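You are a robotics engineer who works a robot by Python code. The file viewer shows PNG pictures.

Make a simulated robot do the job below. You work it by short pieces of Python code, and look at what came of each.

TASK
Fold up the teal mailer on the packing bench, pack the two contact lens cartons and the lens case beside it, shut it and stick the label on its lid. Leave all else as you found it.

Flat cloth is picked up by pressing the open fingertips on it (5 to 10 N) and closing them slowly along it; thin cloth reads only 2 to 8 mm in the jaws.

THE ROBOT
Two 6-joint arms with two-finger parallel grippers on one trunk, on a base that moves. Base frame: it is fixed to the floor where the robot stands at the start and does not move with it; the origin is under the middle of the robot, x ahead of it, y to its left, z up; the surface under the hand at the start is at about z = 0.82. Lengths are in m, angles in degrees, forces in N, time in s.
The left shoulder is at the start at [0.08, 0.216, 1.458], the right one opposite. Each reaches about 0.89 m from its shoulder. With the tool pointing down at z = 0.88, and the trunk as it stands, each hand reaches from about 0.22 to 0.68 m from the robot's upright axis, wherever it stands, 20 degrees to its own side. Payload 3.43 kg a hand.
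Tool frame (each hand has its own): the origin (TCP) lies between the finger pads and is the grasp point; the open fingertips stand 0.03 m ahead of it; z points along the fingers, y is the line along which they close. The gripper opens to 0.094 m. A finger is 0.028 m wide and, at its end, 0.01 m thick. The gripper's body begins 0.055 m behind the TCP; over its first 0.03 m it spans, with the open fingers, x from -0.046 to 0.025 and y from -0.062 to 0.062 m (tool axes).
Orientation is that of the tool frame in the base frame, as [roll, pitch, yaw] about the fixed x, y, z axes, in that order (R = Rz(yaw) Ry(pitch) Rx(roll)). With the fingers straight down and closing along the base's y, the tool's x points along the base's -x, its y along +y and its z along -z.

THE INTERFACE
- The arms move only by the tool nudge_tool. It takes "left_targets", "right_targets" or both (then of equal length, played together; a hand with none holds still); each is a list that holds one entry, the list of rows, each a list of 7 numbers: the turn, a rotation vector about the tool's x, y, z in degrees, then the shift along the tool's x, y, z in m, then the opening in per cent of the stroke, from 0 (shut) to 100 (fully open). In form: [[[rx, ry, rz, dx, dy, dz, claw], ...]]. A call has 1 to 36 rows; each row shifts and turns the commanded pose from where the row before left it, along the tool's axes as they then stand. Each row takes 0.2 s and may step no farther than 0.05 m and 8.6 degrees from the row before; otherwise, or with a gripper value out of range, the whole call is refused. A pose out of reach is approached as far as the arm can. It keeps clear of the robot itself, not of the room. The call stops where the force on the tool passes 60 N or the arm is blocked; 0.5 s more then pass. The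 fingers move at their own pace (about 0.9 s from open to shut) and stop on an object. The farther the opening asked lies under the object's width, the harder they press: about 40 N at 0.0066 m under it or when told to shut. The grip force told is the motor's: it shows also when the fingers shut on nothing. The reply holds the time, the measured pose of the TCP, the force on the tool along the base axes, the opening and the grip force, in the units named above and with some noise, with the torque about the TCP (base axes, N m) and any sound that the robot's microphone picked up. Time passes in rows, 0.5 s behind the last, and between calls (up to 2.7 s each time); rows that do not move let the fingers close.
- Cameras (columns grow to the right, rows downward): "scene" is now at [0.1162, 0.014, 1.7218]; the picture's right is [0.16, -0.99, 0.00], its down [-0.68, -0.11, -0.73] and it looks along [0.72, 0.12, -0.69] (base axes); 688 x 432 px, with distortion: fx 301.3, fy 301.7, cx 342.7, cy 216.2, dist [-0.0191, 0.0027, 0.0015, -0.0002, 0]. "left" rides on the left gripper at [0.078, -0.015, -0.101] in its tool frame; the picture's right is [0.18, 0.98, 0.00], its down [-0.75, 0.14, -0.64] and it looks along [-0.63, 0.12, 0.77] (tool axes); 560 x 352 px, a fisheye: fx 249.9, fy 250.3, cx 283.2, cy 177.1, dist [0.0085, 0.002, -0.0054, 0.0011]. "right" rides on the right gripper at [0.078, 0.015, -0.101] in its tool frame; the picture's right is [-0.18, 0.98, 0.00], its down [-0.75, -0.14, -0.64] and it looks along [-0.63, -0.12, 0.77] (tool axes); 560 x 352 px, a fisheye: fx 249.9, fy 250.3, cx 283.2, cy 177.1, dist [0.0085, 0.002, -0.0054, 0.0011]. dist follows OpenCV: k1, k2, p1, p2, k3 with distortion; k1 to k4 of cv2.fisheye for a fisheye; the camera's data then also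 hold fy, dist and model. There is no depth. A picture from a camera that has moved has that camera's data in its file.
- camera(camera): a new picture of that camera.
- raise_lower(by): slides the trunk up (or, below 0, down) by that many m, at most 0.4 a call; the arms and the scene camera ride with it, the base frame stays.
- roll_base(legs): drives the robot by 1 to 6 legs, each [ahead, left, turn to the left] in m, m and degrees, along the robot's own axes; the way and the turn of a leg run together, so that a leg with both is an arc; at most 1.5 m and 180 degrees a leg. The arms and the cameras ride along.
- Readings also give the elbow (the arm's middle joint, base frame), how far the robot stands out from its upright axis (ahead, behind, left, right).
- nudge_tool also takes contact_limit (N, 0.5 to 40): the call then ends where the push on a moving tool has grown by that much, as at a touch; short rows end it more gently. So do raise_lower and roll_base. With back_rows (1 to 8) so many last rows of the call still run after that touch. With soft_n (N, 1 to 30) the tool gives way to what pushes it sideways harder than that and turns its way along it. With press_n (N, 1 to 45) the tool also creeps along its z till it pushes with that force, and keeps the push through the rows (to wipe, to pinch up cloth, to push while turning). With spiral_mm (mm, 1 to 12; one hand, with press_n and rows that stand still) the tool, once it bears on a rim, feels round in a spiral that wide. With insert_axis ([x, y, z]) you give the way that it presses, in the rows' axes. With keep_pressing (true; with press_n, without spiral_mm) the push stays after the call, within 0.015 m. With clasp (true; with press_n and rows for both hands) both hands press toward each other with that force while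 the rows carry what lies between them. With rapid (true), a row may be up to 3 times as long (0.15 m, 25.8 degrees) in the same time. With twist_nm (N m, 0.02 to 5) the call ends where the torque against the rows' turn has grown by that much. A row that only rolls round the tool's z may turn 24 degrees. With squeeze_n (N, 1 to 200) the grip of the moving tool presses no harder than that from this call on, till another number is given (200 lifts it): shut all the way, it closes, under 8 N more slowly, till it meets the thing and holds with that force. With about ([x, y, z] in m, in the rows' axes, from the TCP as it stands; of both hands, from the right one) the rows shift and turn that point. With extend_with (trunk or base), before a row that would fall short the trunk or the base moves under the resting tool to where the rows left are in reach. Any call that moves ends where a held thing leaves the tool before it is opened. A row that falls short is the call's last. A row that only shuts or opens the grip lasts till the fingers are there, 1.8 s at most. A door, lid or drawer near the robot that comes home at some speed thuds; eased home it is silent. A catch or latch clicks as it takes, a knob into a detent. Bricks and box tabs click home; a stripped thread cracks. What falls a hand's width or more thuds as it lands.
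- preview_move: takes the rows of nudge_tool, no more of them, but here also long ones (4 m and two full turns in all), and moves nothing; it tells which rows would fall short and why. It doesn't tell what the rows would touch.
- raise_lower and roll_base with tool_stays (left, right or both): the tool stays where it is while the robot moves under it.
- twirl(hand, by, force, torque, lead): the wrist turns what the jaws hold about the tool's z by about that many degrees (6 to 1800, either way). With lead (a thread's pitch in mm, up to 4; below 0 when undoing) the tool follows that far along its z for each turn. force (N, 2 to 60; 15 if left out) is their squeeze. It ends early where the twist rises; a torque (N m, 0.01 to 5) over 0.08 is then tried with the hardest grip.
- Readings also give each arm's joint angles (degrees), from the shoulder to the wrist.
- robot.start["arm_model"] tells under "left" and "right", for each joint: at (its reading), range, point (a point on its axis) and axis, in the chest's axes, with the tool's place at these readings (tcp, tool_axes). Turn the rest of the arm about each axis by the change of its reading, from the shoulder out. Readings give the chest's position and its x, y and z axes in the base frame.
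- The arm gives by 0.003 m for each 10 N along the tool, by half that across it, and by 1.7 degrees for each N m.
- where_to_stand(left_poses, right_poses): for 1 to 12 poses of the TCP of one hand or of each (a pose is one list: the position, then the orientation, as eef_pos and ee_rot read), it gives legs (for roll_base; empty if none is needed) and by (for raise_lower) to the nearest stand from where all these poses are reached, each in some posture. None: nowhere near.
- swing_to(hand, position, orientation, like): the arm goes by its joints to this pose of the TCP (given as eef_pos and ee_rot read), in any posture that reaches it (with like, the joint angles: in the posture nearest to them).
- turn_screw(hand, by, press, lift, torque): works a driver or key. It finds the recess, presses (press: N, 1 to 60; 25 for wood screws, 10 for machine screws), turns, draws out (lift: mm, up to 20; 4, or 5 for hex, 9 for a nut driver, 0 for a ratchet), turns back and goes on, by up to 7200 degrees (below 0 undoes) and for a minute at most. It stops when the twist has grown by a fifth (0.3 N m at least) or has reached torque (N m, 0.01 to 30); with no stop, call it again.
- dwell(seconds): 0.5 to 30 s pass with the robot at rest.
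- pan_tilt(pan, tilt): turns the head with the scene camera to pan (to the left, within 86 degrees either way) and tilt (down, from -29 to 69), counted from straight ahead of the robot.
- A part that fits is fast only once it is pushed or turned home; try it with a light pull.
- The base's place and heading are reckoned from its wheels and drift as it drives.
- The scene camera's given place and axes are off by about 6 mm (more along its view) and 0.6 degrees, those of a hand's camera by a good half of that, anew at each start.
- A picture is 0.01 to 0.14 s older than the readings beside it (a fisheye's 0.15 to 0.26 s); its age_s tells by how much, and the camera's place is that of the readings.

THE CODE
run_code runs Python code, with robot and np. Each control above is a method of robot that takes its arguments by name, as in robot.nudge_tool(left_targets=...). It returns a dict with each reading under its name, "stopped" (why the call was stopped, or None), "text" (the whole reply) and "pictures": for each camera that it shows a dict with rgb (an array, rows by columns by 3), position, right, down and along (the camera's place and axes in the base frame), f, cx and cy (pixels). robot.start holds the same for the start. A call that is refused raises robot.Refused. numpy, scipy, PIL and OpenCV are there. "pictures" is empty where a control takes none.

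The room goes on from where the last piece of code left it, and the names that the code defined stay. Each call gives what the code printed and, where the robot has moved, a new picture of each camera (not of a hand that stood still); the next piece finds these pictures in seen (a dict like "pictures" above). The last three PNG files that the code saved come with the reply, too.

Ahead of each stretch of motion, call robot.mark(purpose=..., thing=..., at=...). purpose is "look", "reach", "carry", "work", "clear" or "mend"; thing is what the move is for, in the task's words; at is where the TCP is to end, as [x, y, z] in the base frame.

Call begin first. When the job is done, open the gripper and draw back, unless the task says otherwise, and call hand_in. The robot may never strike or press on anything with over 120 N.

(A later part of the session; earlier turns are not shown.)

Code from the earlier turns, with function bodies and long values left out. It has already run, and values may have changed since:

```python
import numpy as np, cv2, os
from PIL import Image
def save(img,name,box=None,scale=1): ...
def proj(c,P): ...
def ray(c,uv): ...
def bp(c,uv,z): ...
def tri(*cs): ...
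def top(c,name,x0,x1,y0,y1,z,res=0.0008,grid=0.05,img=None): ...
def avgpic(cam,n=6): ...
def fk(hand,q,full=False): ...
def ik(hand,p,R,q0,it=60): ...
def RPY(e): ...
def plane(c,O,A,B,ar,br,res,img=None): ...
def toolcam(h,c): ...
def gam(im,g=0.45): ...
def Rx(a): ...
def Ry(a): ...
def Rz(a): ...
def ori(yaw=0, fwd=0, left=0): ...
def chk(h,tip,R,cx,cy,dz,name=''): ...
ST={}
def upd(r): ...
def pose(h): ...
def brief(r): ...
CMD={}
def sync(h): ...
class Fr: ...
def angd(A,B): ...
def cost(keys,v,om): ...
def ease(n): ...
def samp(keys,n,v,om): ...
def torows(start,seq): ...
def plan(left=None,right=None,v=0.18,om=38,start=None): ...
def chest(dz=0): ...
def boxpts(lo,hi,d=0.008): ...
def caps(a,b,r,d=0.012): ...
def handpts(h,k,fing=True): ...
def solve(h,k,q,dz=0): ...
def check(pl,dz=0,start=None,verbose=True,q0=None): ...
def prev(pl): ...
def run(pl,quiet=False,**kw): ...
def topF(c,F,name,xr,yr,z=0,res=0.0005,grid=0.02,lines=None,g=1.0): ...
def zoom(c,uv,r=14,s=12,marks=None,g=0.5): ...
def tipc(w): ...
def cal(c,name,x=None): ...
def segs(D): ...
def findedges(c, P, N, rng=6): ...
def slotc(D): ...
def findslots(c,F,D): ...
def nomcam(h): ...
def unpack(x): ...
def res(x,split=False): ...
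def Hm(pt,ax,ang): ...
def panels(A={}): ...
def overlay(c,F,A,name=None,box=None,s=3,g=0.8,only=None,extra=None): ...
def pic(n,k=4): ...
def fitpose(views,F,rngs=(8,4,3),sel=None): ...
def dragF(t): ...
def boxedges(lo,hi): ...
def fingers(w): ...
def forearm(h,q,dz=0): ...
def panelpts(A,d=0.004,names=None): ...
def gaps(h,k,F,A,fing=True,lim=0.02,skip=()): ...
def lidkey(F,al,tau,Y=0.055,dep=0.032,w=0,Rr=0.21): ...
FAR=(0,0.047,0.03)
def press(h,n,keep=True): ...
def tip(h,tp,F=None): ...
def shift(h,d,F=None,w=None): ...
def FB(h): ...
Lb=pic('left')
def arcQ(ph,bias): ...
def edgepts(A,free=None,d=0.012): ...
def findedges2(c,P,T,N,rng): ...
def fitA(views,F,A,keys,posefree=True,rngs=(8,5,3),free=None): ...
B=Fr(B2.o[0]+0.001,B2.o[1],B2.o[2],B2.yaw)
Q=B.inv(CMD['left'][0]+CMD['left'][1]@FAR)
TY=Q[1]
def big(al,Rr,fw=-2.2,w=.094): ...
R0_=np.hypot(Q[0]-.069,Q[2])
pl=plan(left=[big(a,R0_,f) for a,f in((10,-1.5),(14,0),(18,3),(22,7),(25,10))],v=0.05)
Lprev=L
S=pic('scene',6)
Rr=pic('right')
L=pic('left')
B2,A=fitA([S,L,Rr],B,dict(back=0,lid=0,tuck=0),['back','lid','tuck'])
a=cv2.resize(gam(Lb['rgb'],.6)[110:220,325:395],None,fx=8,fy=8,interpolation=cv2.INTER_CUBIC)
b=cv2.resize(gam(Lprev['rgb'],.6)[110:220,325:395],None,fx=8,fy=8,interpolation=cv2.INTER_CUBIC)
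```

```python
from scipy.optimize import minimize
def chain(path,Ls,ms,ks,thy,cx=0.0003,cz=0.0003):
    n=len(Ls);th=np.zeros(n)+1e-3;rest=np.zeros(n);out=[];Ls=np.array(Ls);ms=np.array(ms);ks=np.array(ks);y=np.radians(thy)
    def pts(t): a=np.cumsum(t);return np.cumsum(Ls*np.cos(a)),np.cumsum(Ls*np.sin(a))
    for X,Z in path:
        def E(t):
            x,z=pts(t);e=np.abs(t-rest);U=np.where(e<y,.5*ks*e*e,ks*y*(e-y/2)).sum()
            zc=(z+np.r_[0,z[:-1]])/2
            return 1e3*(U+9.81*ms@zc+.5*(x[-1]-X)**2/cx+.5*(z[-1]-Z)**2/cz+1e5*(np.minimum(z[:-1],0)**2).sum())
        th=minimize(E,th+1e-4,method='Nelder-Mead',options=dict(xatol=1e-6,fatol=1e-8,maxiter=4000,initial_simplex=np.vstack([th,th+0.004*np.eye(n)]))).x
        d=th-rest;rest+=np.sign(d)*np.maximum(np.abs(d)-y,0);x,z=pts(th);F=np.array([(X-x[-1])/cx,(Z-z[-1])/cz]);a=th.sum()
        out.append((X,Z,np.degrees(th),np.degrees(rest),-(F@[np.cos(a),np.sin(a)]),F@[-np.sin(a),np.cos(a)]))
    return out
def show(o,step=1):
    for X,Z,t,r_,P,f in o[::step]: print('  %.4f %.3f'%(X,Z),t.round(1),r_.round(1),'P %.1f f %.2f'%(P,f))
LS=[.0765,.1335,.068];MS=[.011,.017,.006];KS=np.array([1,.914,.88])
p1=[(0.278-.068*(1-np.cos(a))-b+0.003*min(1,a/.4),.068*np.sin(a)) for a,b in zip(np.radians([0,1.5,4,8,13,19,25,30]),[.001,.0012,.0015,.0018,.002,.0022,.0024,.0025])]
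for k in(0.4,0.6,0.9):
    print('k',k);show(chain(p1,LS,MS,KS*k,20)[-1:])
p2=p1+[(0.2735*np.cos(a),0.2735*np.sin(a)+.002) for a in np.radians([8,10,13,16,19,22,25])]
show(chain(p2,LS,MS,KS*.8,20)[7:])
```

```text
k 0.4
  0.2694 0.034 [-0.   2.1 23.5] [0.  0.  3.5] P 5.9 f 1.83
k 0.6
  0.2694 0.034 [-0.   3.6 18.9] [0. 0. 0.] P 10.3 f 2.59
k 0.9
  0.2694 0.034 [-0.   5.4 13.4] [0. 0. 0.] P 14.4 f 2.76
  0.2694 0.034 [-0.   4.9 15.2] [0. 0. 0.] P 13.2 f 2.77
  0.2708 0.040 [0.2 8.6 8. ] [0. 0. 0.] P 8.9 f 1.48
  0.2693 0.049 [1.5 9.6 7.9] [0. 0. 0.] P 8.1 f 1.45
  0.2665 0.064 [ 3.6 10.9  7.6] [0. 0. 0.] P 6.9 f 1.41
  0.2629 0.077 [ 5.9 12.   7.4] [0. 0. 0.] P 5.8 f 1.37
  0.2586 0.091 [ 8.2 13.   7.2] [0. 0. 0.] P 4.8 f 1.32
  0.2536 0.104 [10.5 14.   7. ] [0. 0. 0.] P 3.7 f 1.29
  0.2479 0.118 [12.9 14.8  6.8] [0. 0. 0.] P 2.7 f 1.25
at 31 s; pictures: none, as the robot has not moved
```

```python
B=Fr(0.6349,0.360,0.8217,-10.22);sync('left');sync('right')
TY=0.04
k1=B.key([0.353,TY,0.035],ori(-90,0,0),0.094,FAR);k2=B.key([0.352,TY,0.002],ori(-90,-1.6,0),0.094,FAR)
pl=plan(left=[k1,k2],v=0.12);check(pl)
# the pivoting fold, for the check only
def piv(ph,Xh,Lf,pre,z0=-0.0015):
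    a=np.radians(ph);z=z0+Lf*np.sin(a);tau=np.degrees(np.arcsin((z-0.0005)/0.104))-0.5
    return B.key([Xh+(Lf-pre)*np.cos(a),TY,z0+(Lf-pre*0.8)*np.sin(a)],ori(-90,tau,0),.094,FAR)
st={'left':k2,'right':CMD['right']}
check({'left':[piv(p,.279,.068,.007) for p in range(0,71,5)]},0,st)
robot.mark(purpose="mend",thing="teal mailer",at=[float(v) for v in k2[0]])
r=run(pl,quiet=True);r=press('right',32);print(tip('left',FAR))
```

```text
rows 6 hand gap (np.float64(0.059), 0) body z {'left': (np.float64(0.089), 5)} unreach [] dq {'left': 12} q end {'left': array([-12.,  56.,   0.,  37.,   0., -95., -86.])}
rows 15 hand gap (np.float64(0.041), 6) body z {'left': (np.float64(0.07), 14)} unreach [] dq {'left': 8} q end {'left': array([-14.,  20.,   0.,  99.,  -3., -83., -85.])}
t 34.5 stopped: None
  left [0.9421, 0.3454, 0.8554] [-178.6, 0.1, 79.9] F [-0.4, -0.1, -1.1] T [0.01, 0.01, -0.02] w 0.0939 0.1 q [-11.7, 55.8, 0.0, 37.6, 0.3, -95.0, -86.1]
  right [0.6033, 0.3051, 0.8549] [179.7, 30.8, -161.2] F [-4.3, -2.3, 32.1] T [-0.06, -0.01, 0.0] w 0.0091 0.1 q [-48.0, -6.5, 0.0, 130.4, -13.2, -95.6, 22.2]
  >> right joints allow a turn about the tool's z of: [150.0, -190.0]
  chest z 1.2494
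[0.3512 0.0402 0.0026]
at 35 s; pictures: scene, left
```

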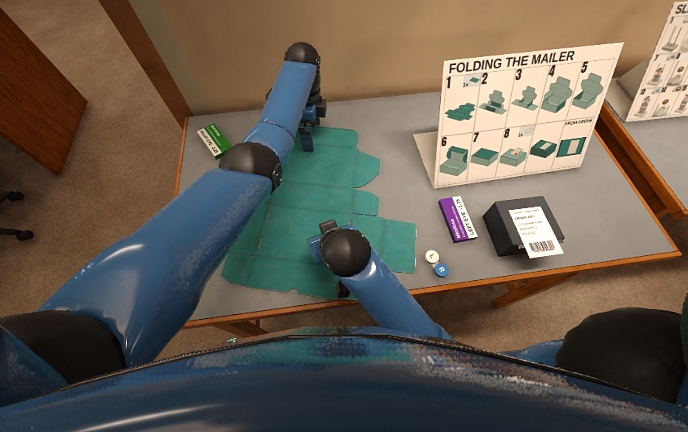

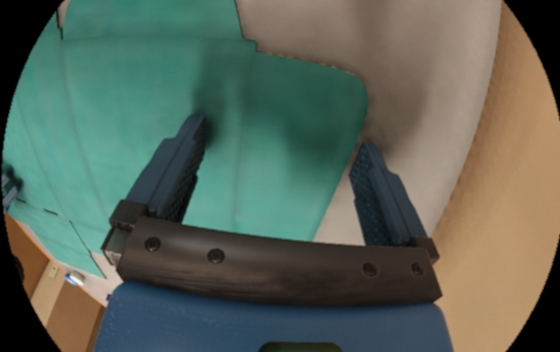

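```python
sync('left')
seq=[B.key(p,ori(-90,-2.8,0),.094,FAR) for p in([.3505,TY,-.001],[.350,TY,-.0035],[.348,TY,-.004],[.345,TY,-.004],[.342,TY,-.004],[.340,TY,-.004],[.340,TY,-.004],[.340,TY,-.004])]
robot.mark(purpose="work",thing="teal mailer",at=[float(v) for v in seq[-1][0]])
r=run({'left':seq});print(tip('left',FAR),tip('left',(0,-.047,.03)),FB('left'),FB('right'))
Lc=pic('left')
Image.fromarray(np.hstack([cv2.resize(gam(c['rgb'],.6)[110:220,325:395],None,fx=8,fy=8,interpolation=cv2.INTER_CUBIC) for c in(Lb,Lc)])).save('b.png')
```

```text
t 36.2 stopped: None
  left [0.9374, 0.3463, 0.8514] [-178.4, 0.0, 79.9] F [12.5, -1.1, 2.6] T [-0.11, -0.47, 0.02] w 0.0939 0.3 q [-11.9, 54.4, 0.0, 40.1, 0.1, -96.1, -85.9]
  right [0.6034, 0.3051, 0.8549] [179.6, 30.8, -161.3] F [-7.2, -1.7, 33.0] T [-0.09, 0.11, 0.0] w 0.0091 0.1 q [-48.1, -6.5, 0.0, 130.5, -13.0, -95.9, 22.2]
  >> left joints allow a turn about the tool's z of: [80.0, -250.0]
  chest z 1.2477
  err left [ 0.0056 -0.0008  0.0014] 1.21
[ 0.3463  0.0403 -0.0016] [0.2523 0.0401 0.001 ] [12.4968  1.1353  2.6   ] [-6.7841 -2.9505 33.    ]
at 36 s; pictures: scene, left, b.png
```

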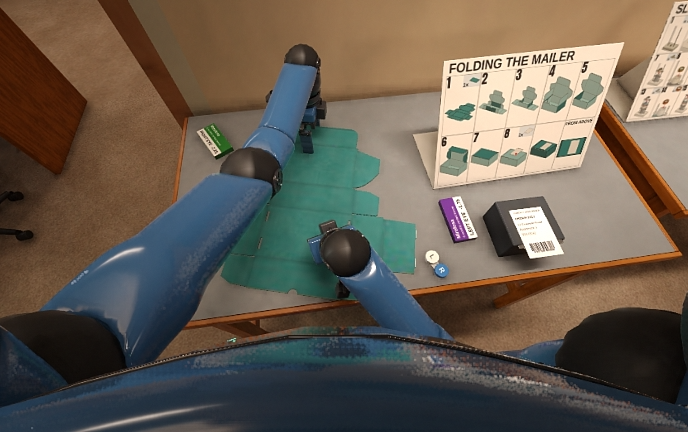

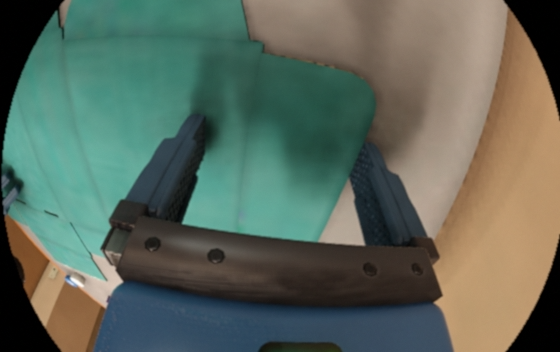

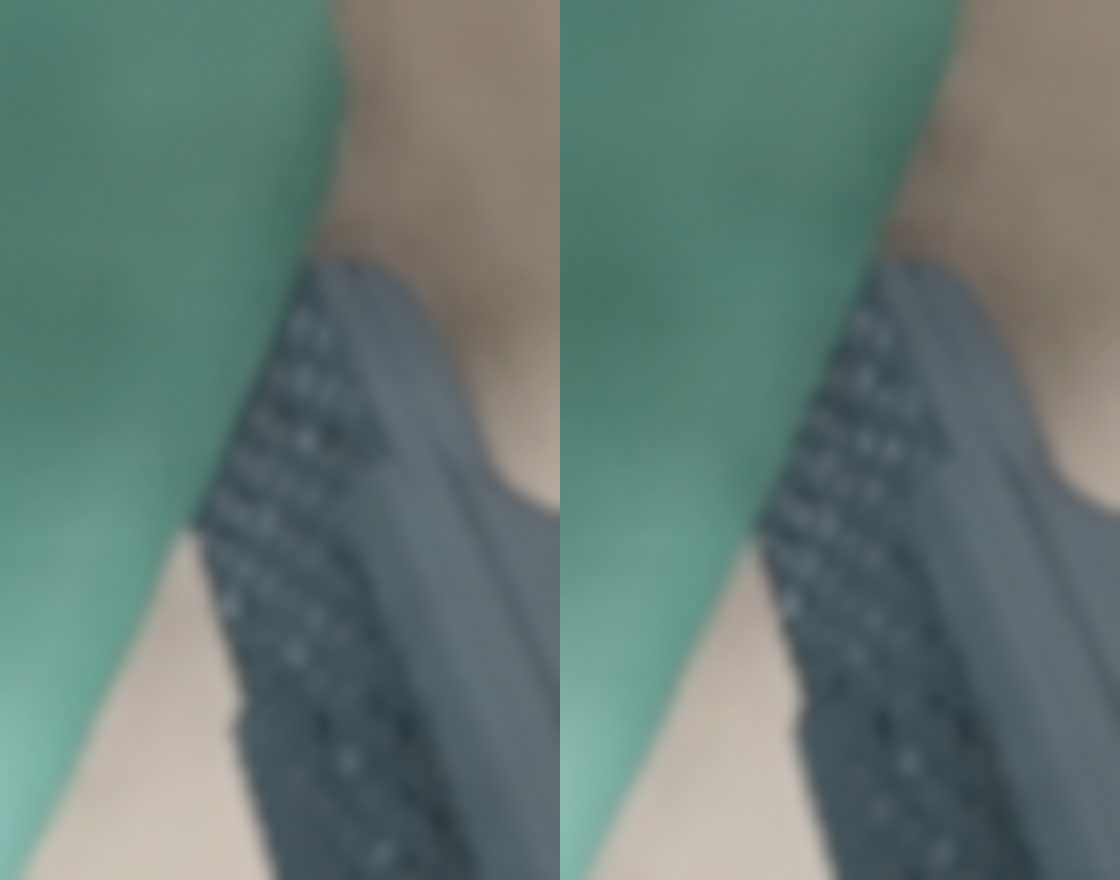

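```python
def piv(ph,pre=0.0085,Xh=0.278,Lf=0.068,z0=-0.0016):
    a=np.radians(ph);z=z0+Lf*np.sin(a);tau=np.degrees(np.arcsin((z-0.0012)/0.104))-1.6
    return B.key([Xh+(Lf-pre)*np.cos(a),TY,z0+(Lf-pre*0.7)*np.sin(a)],ori(-90,tau,0),.094,FAR)
seq=[B.key([.3378,TY,-.0035],ori(-90,-2.9,0),.094,FAR)]+[piv(p) for p in(0,2,5,9,13,17,21,25,25,25)]
robot.mark(purpose="work",thing="teal mailer",at=[float(v) for v in seq[-1][0]])
r=run({'left':seq});print(tip('left',FAR),tip('left',(0,-.057,.03)),FB('left'),FB('right'))
```

```text
t 38.7 stopped: None
  left [0.9235, 0.3503, 0.8682] [165.7, -0.2, 80.2] F [17.2, 1.4, 4.7] T [-0.05, -0.55, 0.22] w 0.094 0.2 q [-12.3, 38.5, 0.0, 72.3, -1.4, -96.6, -85.5]
  right [0.6042, 0.3054, 0.8568] [179.6, 30.6, -161.0] F [-6.6, -2.2, 32.9] T [-0.1, 0.16, 0.02] w 0.0091 0.0 q [-48.0, -6.5, 0.0, 130.6, -12.9, -96.0, 22.1]
  >> left joints allow a turn about the tool's z of: [80.0, -250.0]
  chest z 1.2477
  err left [0.0065 0.0005 0.0031] 1.53
[0.3387 0.0421 0.029 ] [0.2379 0.0415 0.0034] [16.6787  4.4296  4.7   ] [-6.1049 -3.3361 32.9   ]
at 39 s; pictures: scene, left
```

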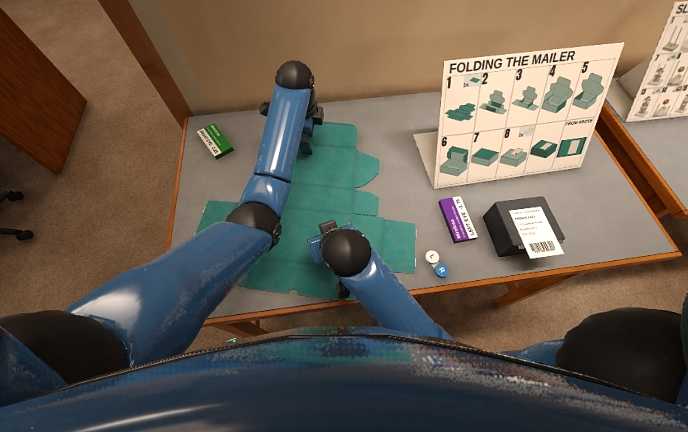

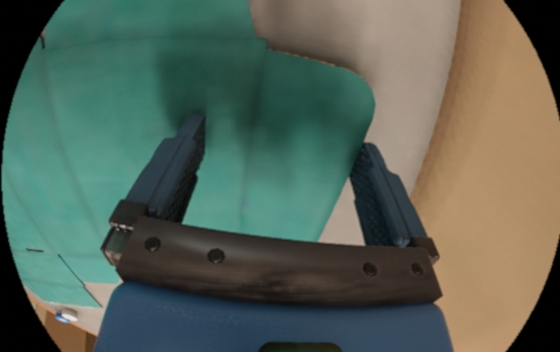

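```python
seq=[piv(p,pre,0.277) for p,pre in((29,.008),(35,.007),(42,.006),(49,.0055),(56,.005),(62,.0045),(66,.004),(66,.004),(66,.004))]
robot.mark(purpose="work",thing="teal mailer",at=[float(v) for v in seq[-1][0]])
r=run({'left':seq});print(tip('left',FAR),tip('left',(0,-.057,.03)),FB('left'),np.array(ST['left_ft_torque'])@B.R)
```

```text
t 40.6 stopped: None
  left [0.888, 0.3561, 0.8812] [146.0, 0.0, 80.4] F [7.4, 2.9, 6.1] T [-0.03, -0.3, 0.27] w 0.0939 0.1 q [-13.3, 22.2, 0.0, 97.2, -3.3, -85.7, -84.8]
  right [0.6041, 0.3054, 0.8567] [179.7, 30.8, -161.1] F [-4.1, -3.2, 32.2] T [-0.1, 0.06, -0.02] w 0.0091 0.0 q [-48.0, -6.5, 0.0, 130.4, -13.0, -95.8, 22.0]
  >> left joints allow a turn about the tool's z of: [80.0, -250.0]
  chest z 1.2484
  err left [0.0027 0.0006 0.0021] 1.03
[0.3055 0.0417 0.0609] [0.2193 0.0407 0.0028] [6.768 4.167 6.1  ] [ 0.0237 -0.3006  0.27  ]
at 41 s; pictures: scene, left
```

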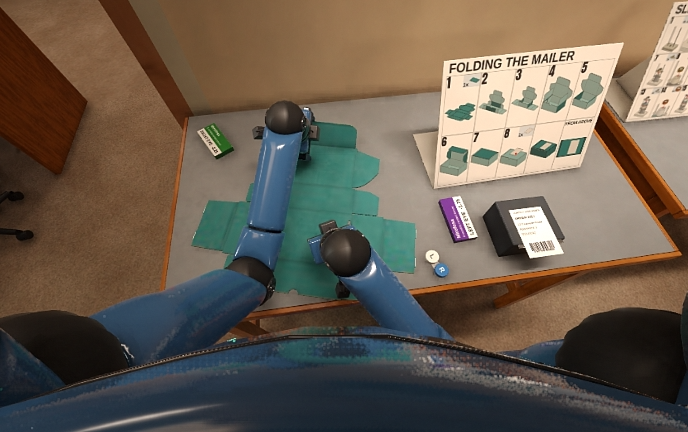

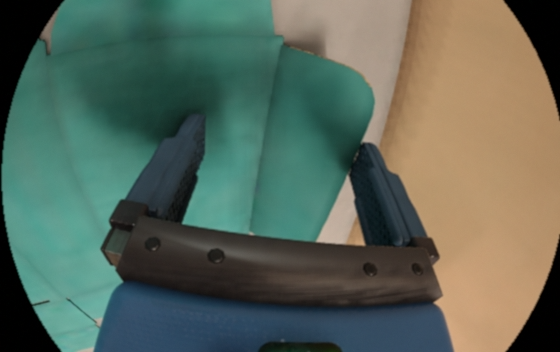

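```python
ks=[B.key([.312,TY,.062],ori(-90,30,0),.094,FAR),B.key([.332,TY,.058],ori(-90,18,0),.094,FAR),B.key([.347,TY,.042],ori(-90,6,0),.094,FAR),B.key([.347,TY,.024],ori(-90,0,0),.094,FAR)]
pl=plan(left=ks,v=0.08,om=25);check(pl)
robot.mark(purpose="reach",thing="teal mailer",at=[float(v) for v in ks[-1][0]])
r=run(pl)
```

```text
rows 8 hand gap (np.float64(0.041), 3) body z {'left': (np.float64(0.085), 0)} unreach [] dq {'left': 9} q end {'left': array([ -12.,   53.,    0.,   47.,    0., -100.,  -86.])}
t 42.7 stopped: None
  left [0.9372, 0.3459, 0.8747] [-179.8, -0.1, 79.8] F [1.2, -0.3, -0.6] T [0.02, -0.04, -0.04] w 0.0939 0.1 q [-11.9, 53.0, 0.0, 47.0, 0.1, -100.3, -85.9]
  right [0.6041, 0.3054, 0.8567] [179.7, 30.8, -161.1] F [-4.2, -2.9, 31.1] T [-0.07, 0.0, 0.02] w 0.0091 0.0 q [-48.0, -6.5, 0.0, 130.4, -13.0, -95.8, 22.1]
  >> left joints allow a turn about the tool's z of: [80.0, -250.0]
  chest z 1.2484
  err left [-0.     -0.0002 -0.001 ] 0.22
at 43 s; pictures: scene, left
```

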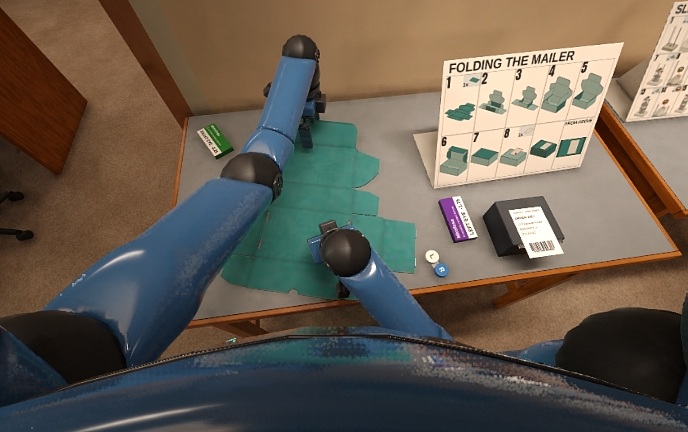

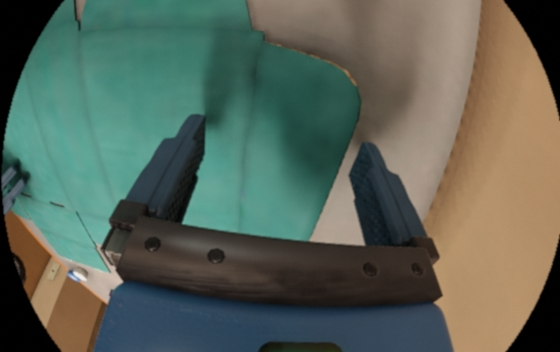

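```python
S=pic('scene',6);Rr=pic('right');L=pic('left')
best=None
for t0 in(30,45,58):
    B2,A=fitA([S,L,Rr],B,dict(back=0,lid=0,tuck=t0),['lid','tuck'])
overlay(L,B2,A,'a.png',None,2.4)
```

```text
n [73, 41, 69] rms 0.5 Fr(0.6346,0.3603,0.8217,-9.77) {'lid': -0.4, 'tuck': 40.6}
n [73, 41, 69] rms 0.5 Fr(0.6346,0.3604,0.8217,-9.77) {'lid': -0.4, 'tuck': 40.7}
n [72, 41, 69] rms 0.51 Fr(0.6346,0.3603,0.8217,-9.77) {'lid': -0.5, 'tuck': 40.7}
at 43 s; pictures: a.png
```

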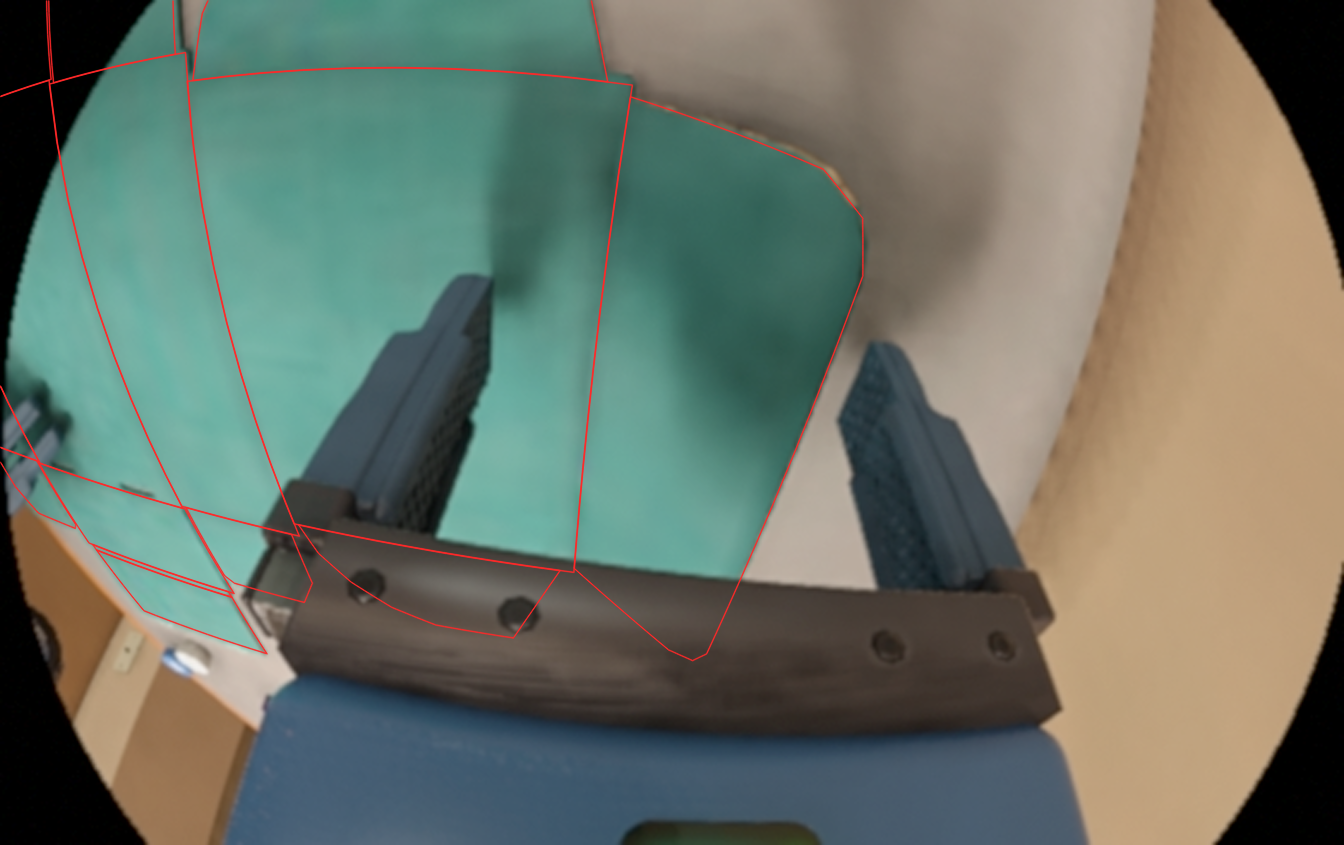

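```python
B=Fr(0.6342,0.3603,0.8217,-9.8);sync('left');TY=0.05
def lidkey(al,tau,w=0,Rr=0.2095,dep=0.034):
    a=np.radians(al);t=np.radians(tau)
    return B.key([.069+Rr*np.cos(a)-dep*np.sin(t),TY,Rr*np.sin(a)+dep*np.cos(t)],ori(-90,tau,0),w)
def farkey(X,z,w,Y=None): return B.key([X,TY if Y is None else Y,z],ori(-90,0,0),w,(0,w/2,.03))
ks=[farkey(.332,.023,.09,.046),farkey(.318,.031,.075),farkey(.300,.034,.05),farkey(.286,.034,.02)]
pl=plan(left=ks,v=0.06);pl['left']+=[lidkey(0,0,0.006),lidkey(0,0),lidkey(0,0),lidkey(0,0),lidkey(0,0)];check(pl)
robot.mark(purpose="work",thing="teal mailer",at=[float(v) for v in lidkey(0,0)[0]])
r=run(pl,squeeze_n=15);print(FB('left'))
```

```text
rows 11 hand gap (np.float64(0.069), 3) body z {'left': (np.float64(0.11), 0)} unreach [] dq {'left': 5} q end {'left': array([ -11.,   48.,    0.,   59.,    0., -107.,  -87.])}
t 51.3 stopped: None
  left [0.9172, 0.3624, 0.8958] [179.7, 0.1, 80.1] F [0.8, 1.1, 13.8] T [-0.04, 0.17, -0.03] w 0.0027 15.7 q [-10.8, 47.9, 0.0, 60.3, 0.2, -108.1, -86.7]
  right [0.6039, 0.3054, 0.8567] [179.6, 31.0, -161.0] F [-1.8, -2.3, 30.6] T [-0.06, -0.07, 0.0] w 0.0091 0.0 q [-48.0, -6.5, 0.0, 130.3, -13.1, -95.5, 22.1]
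  >> left joints allow a turn about the tool's z of: [80.0, -250.0]
  chest z 1.2496
  err left [0.0001 0.0002 0.0101] 0.33
[ 0.6011  1.2201 13.8   ]
at 51 s; pictures: scene, left
```

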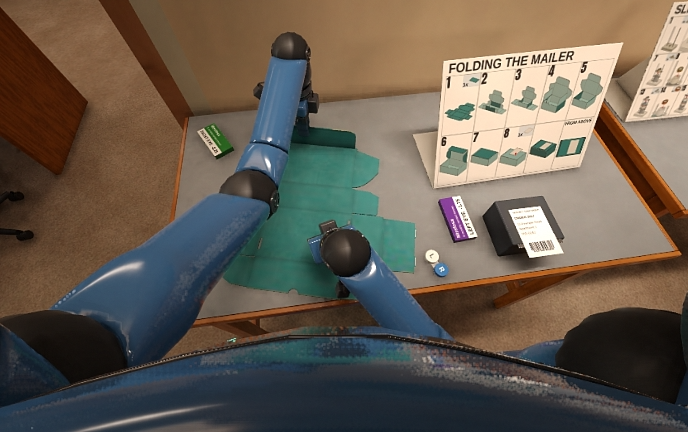

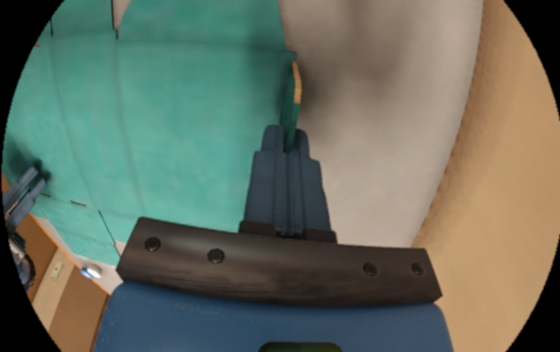

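```python
DEP=0.0435
pl=plan(left=[lidkey(a,t,dep=DEP) for a,t in((0,0),(3,3),(8,9),(14,17),(20,24),(25,30))],v=0.1,om=25);check(pl)
print(solve('left',pl['left'][-1],ST['left_joint angles'],0.255))
robot.mark(purpose="work",thing="teal mailer",at=[float(v) for v in pl['left'][-1][0]])
r=run(pl);print(FB('left'))
```

```text
rows 8 hand gap (np.float64(0.045), 4) body z {'left': (np.float64(0.131), 0)} unreach [] dq {'left': 10} q end {'left': array([ -12.,   28.,    0.,  108.,   -2., -106.,  -87.])}
(array([-12.115 ,  15.1566,   0.    ,  78.7685,  -2.5259, -64.2325, -84.7841]), np.float64(5.425205009162575e-06))
t 54.1 stopped: None
  left [0.8608, 0.3727, 0.9731] [150.4, 0.0, 80.1] F [-3.1, 1.4, -2.2] T [0.01, 0.37, -0.01] w 0.0027 15.4 q [-12.0, 28.2, 0.0, 108.0, -2.3, -106.8, -86.7]
  right [0.6041, 0.3055, 0.8567] [179.7, 30.8, -161.1] F [-3.4, -2.3, 31.0] T [-0.04, 0.02, -0.02] w 0.0091 0.1 q [-48.0, -6.5, 0.0, 130.4, -13.0, -95.8, 22.1]
  >> left joints allow a turn about the tool's z of: [80.0, -250.0]
  chest z 1.249
  err left [-0.0008  0.0009 -0.0008] 0.41
[-3.2931  0.8519 -2.2   ]
at 54 s; pictures: scene, left
```

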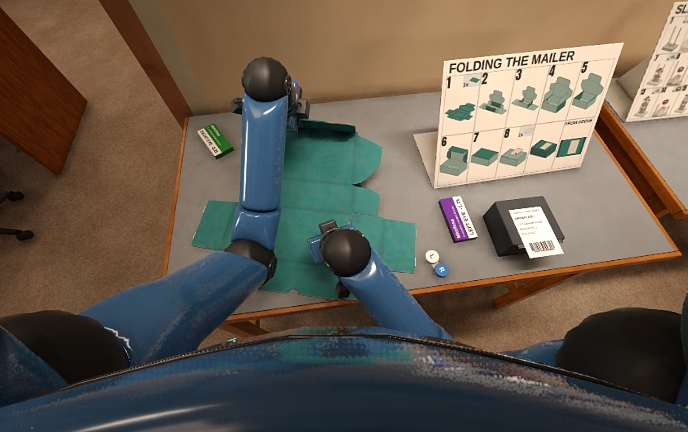

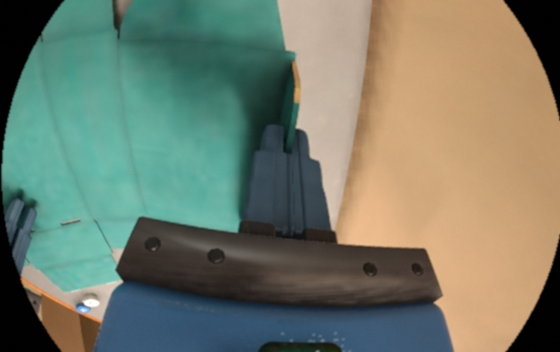

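```python
print(ST['trunk travel left (down, up)'])
r=upd(robot.raise_lower(by=0.25,tool_stays='both'));brief(r)
print(pose('left')[0]-CMD['left'][0],FB('left'))
```

```text
[-0.58, 0.26]
t 58.2 stopped: None
  left [0.8612, 0.3718, 0.9733] [150.0, 0.0, 80.0] F [-1.0, -0.5, -0.2] T [-0.02, 0.15, -0.04] w 0.0027 15.5 q [-11.9, 15.1, 0.0, 80.1, -2.2, -65.6, -85.4]
  right [0.6046, 0.3064, 0.8556] [179.8, 30.6, -161.3] F [-6.6, -4.3, 33.8] T [-0.14, 0.14, -0.08] w 0.0091 0.1 q [-47.9, -9.0, 0.0, 86.9, -16.6, -51.4, 34.0]
  chest z 1.4972
[-0.0004  0.     -0.0006] [-0.9003 -0.6629 -0.2   ]
at 58 s; pictures: scene
```

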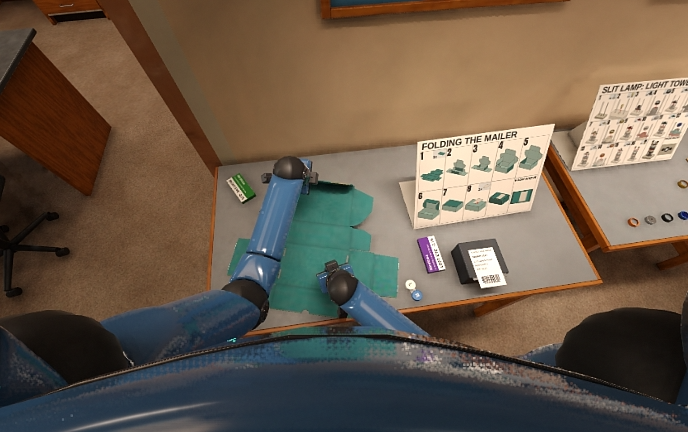

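```python
S=pic('scene',6);Rr=pic('right');L=pic('left')
B2,A=fitA([S,L,Rr],B,dict(back=17,lid=12,tuck=88),['back','lid','tuck'])
overlay(S,B2,A,'a.png',(180,90,470,320),4.5)
sync('right')
for a,l in((105,7),(110,7),(115,7),(118,5),(120,7)): print(a,l,gaps('right',CMD['right'],B,dict(back=a,lid=l,tuck=0),skip=('floor',),lim=0.03))
```

```text
n [71, 25, 50] rms 0.57 Fr(0.6356,0.3610,0.8217,-10.16) {'back': 16.0, 'lid': 19.9, 'tuck': 86.5}
105 7 {}
110 7 {'lid': 0.025, 'dR': 0.029}
115 7 {'lid': 0.009, 'tuck': 0.012, 'dR': 0.015}
118 5 {'lid': 0.004, 'tuck': 0.005, 'dR': 0.009}
120 7 {'lid': 0.001, 'tuck': 0.001, 'dR': 0.001}
at 58 s; pictures: a.png
```

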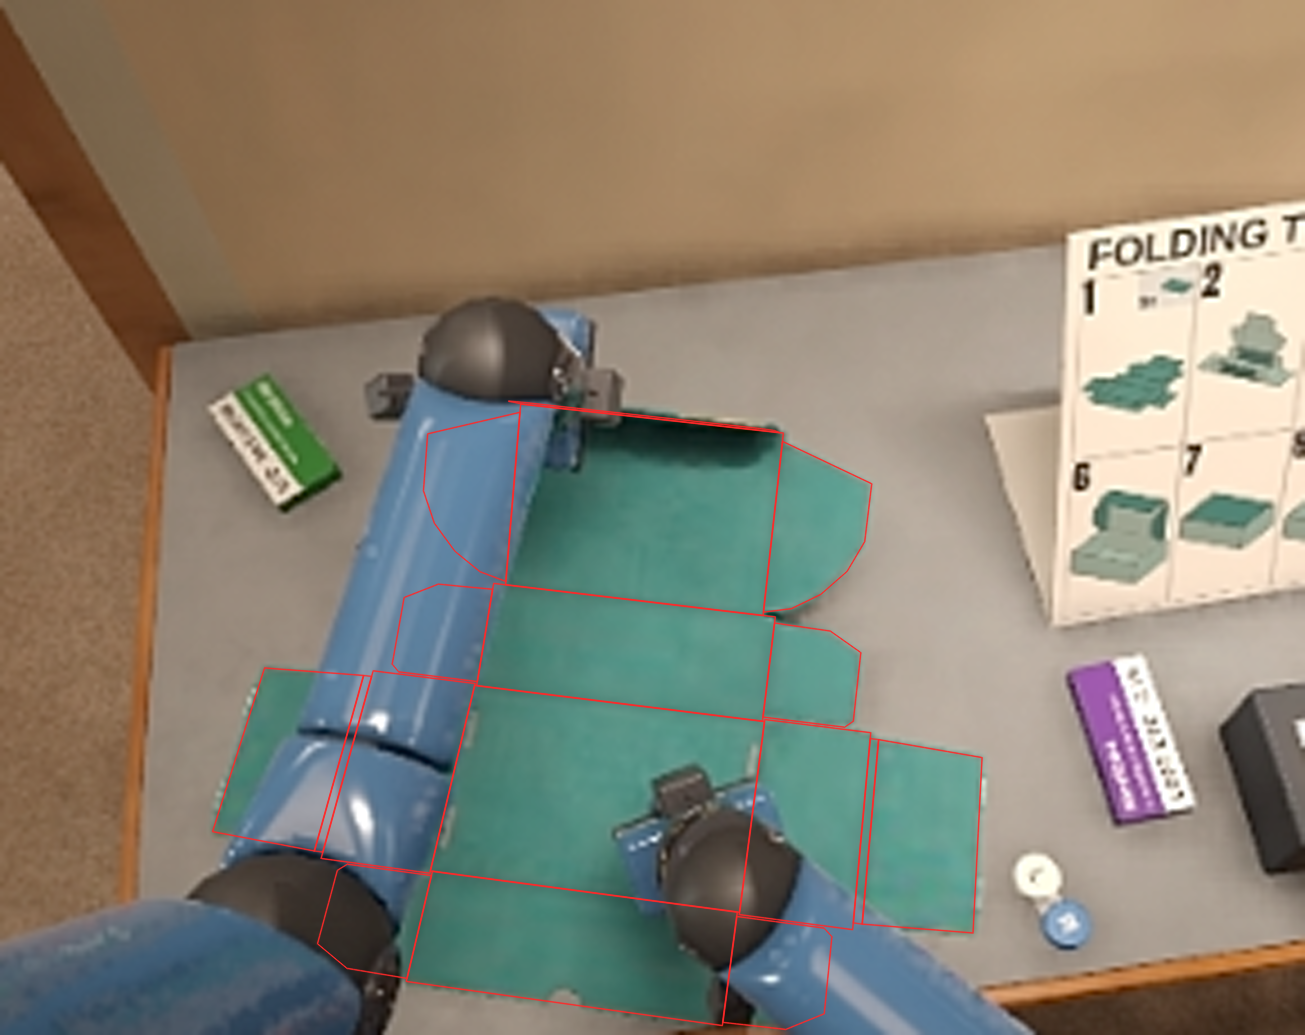

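```python
a=overlay(L,B2,A,None,(30,0,400,270),1.9);b=overlay(L,B,dict(back=17.5,lid=12,tuck=90.5),None,(30,0,400,270),1.9)
Image.fromarray(np.hstack([a,b])).save('a.png')
a=overlay(Rr,B2,A,None,(100,150,420,270),4);b=overlay(Rr,B,dict(back=17.5,lid=12,tuck=90.5),None,(100,150,420,270),4)
Image.fromarray(np.vstack([a,b])).save('b.png')
print(tip('left',(0,0,.03)))
```

```text
[0.2367 0.0499 0.1256]
at 58 s; pictures: a.png, b.png
```

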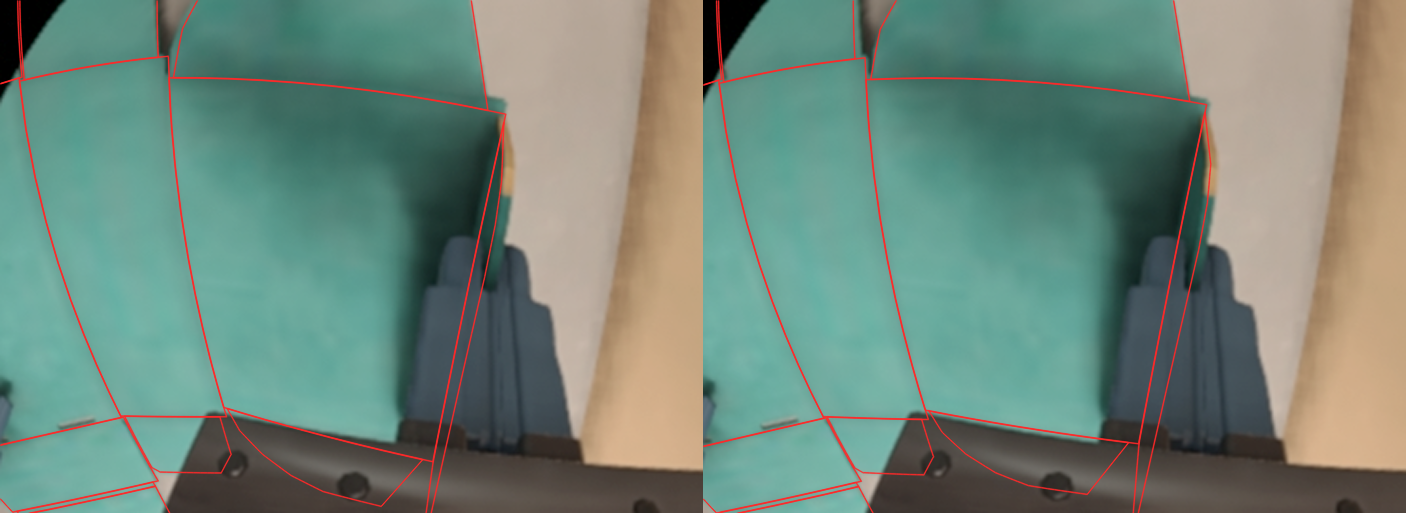

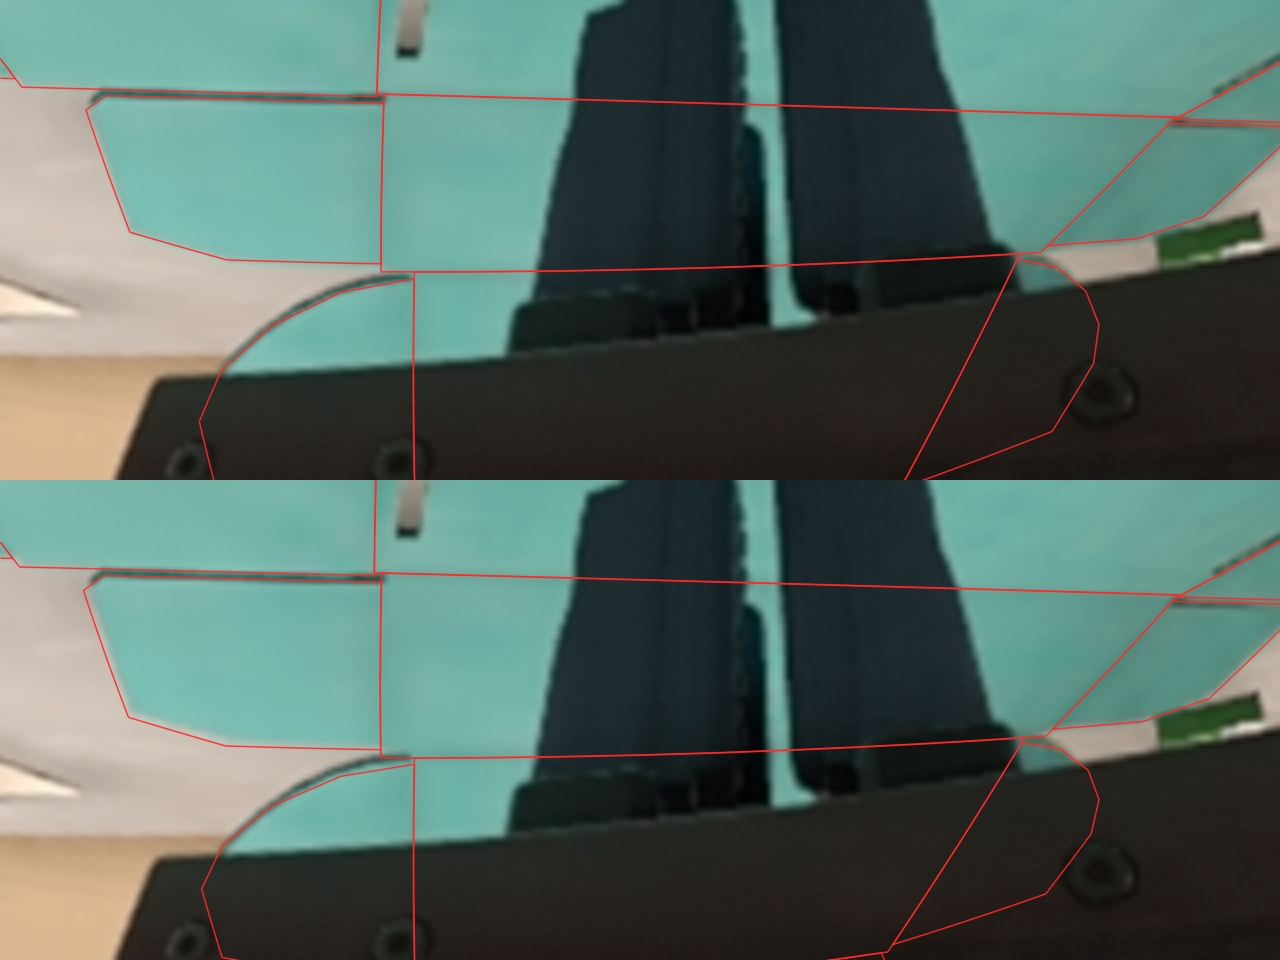

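```python
pl=plan(left=[lidkey(a,30,dep=DEP,Rr=0.2095) for a in range(30,101,5)],v=0.13);check(pl)
robot.mark(purpose="work",thing="teal mailer",at=[float(v) for v in lidkey(120,32,dep=DEP)[0]])
r=run(pl);print(FB('left'),np.array(ST['left_ft_torque'])@B.R)
```

```text
rows 12 hand gap (np.float64(0.117), 11) body z {'left': (np.float64(0.188), 0)} unreach [] dq {'left': 6} q end {'left': array([-17., -17.,   0., 137.,  -4., -91., -82.])}
t 61.0 stopped: None
  left [0.6388, 0.411, 1.0906] [149.9, -0.1, 80.0] F [2.6, 2.6, -6.5] T [0.04, 0.01, 0.02] w 0.0026 14.4 q [-16.3, -16.8, 0.0, 137.1, -4.3, -90.5, -82.5]
  right [0.6048, 0.3065, 0.8557] [179.8, 30.5, -160.9] F [-7.9, -5.6, 33.9] T [-0.16, 0.13, -0.11] w 0.0091 0.0 q [-47.9, -9.1, 0.0, 87.1, -16.5, -51.6, 33.8]
  >> left joints allow a turn about the tool's z of: [90.0, -250.0]
  chest z 1.4973
  err left [ 0.0002  0.0007 -0.0011] 0.25
[ 2.1195  3.0046 -6.5   ] [0.0377 0.0167 0.02  ]
at 61 s; pictures: scene, left
```

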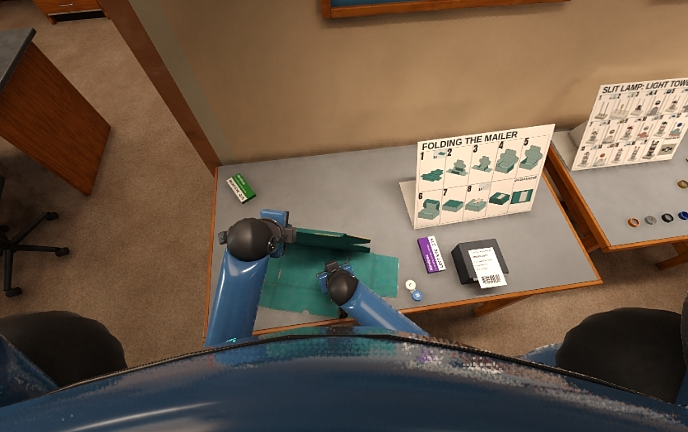

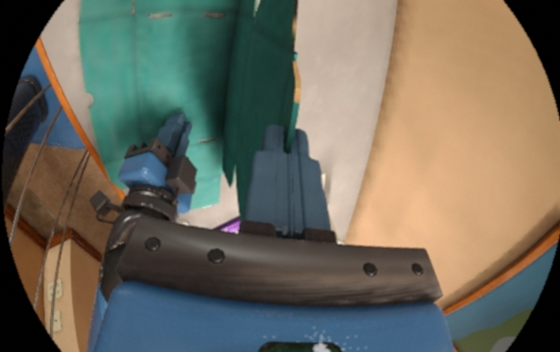

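```python
pl=plan(left=[lidkey(a,31,dep=DEP,Rr=0.209) for a in(105,110,115,120.5)],v=0.09);check(pl)
r=run(pl);print(FB('left'),np.array(ST['left_ft_torque'])@B.R)
Lo=pic('left',2);Ro=pic('right',2)
overlay(Lo,B,dict(back=118,lid=4,tuck=-1),'a.png',None,2.4);overlay(Ro,B,dict(back=118,lid=4,tuck=-1),'b.png',None,2.4)
```

```text
rows 6 hand gap (np.float64(0.095), 5) body z {'left': (np.float64(0.266), 5)} unreach [] dq {'left': 3} q end {'left': array([-22., -32.,   0., 141.,  -7., -79., -76.])}
t 62.5 stopped: None
  left [0.5707, 0.4238, 1.0662] [148.3, -0.1, 80.1] F [4.7, 1.5, -4.3] T [-0.05, -0.2, 0.03] w 0.0026 14.7 q [-20.7, -32.0, 0.0, 141.2, -7.0, -78.6, -77.4]
  right [0.6047, 0.3067, 0.8556] [179.9, 30.4, -160.9] F [-7.3, -5.0, 34.4] T [-0.15, 0.14, 0.05] w 0.0091 0.0 q [-47.9, -9.1, 0.0, 87.1, -16.4, -51.5, 33.6]
  >> left joints allow a turn about the tool's z of: [90.0, -250.0]
  chest z 1.4973
  err left [0.0018 0.0015 0.0014] 0.71
[ 4.3761  2.2781 -4.3   ] [-0.0152 -0.2056  0.03  ]
at 63 s; pictures: scene, left, a.png, b.png
```

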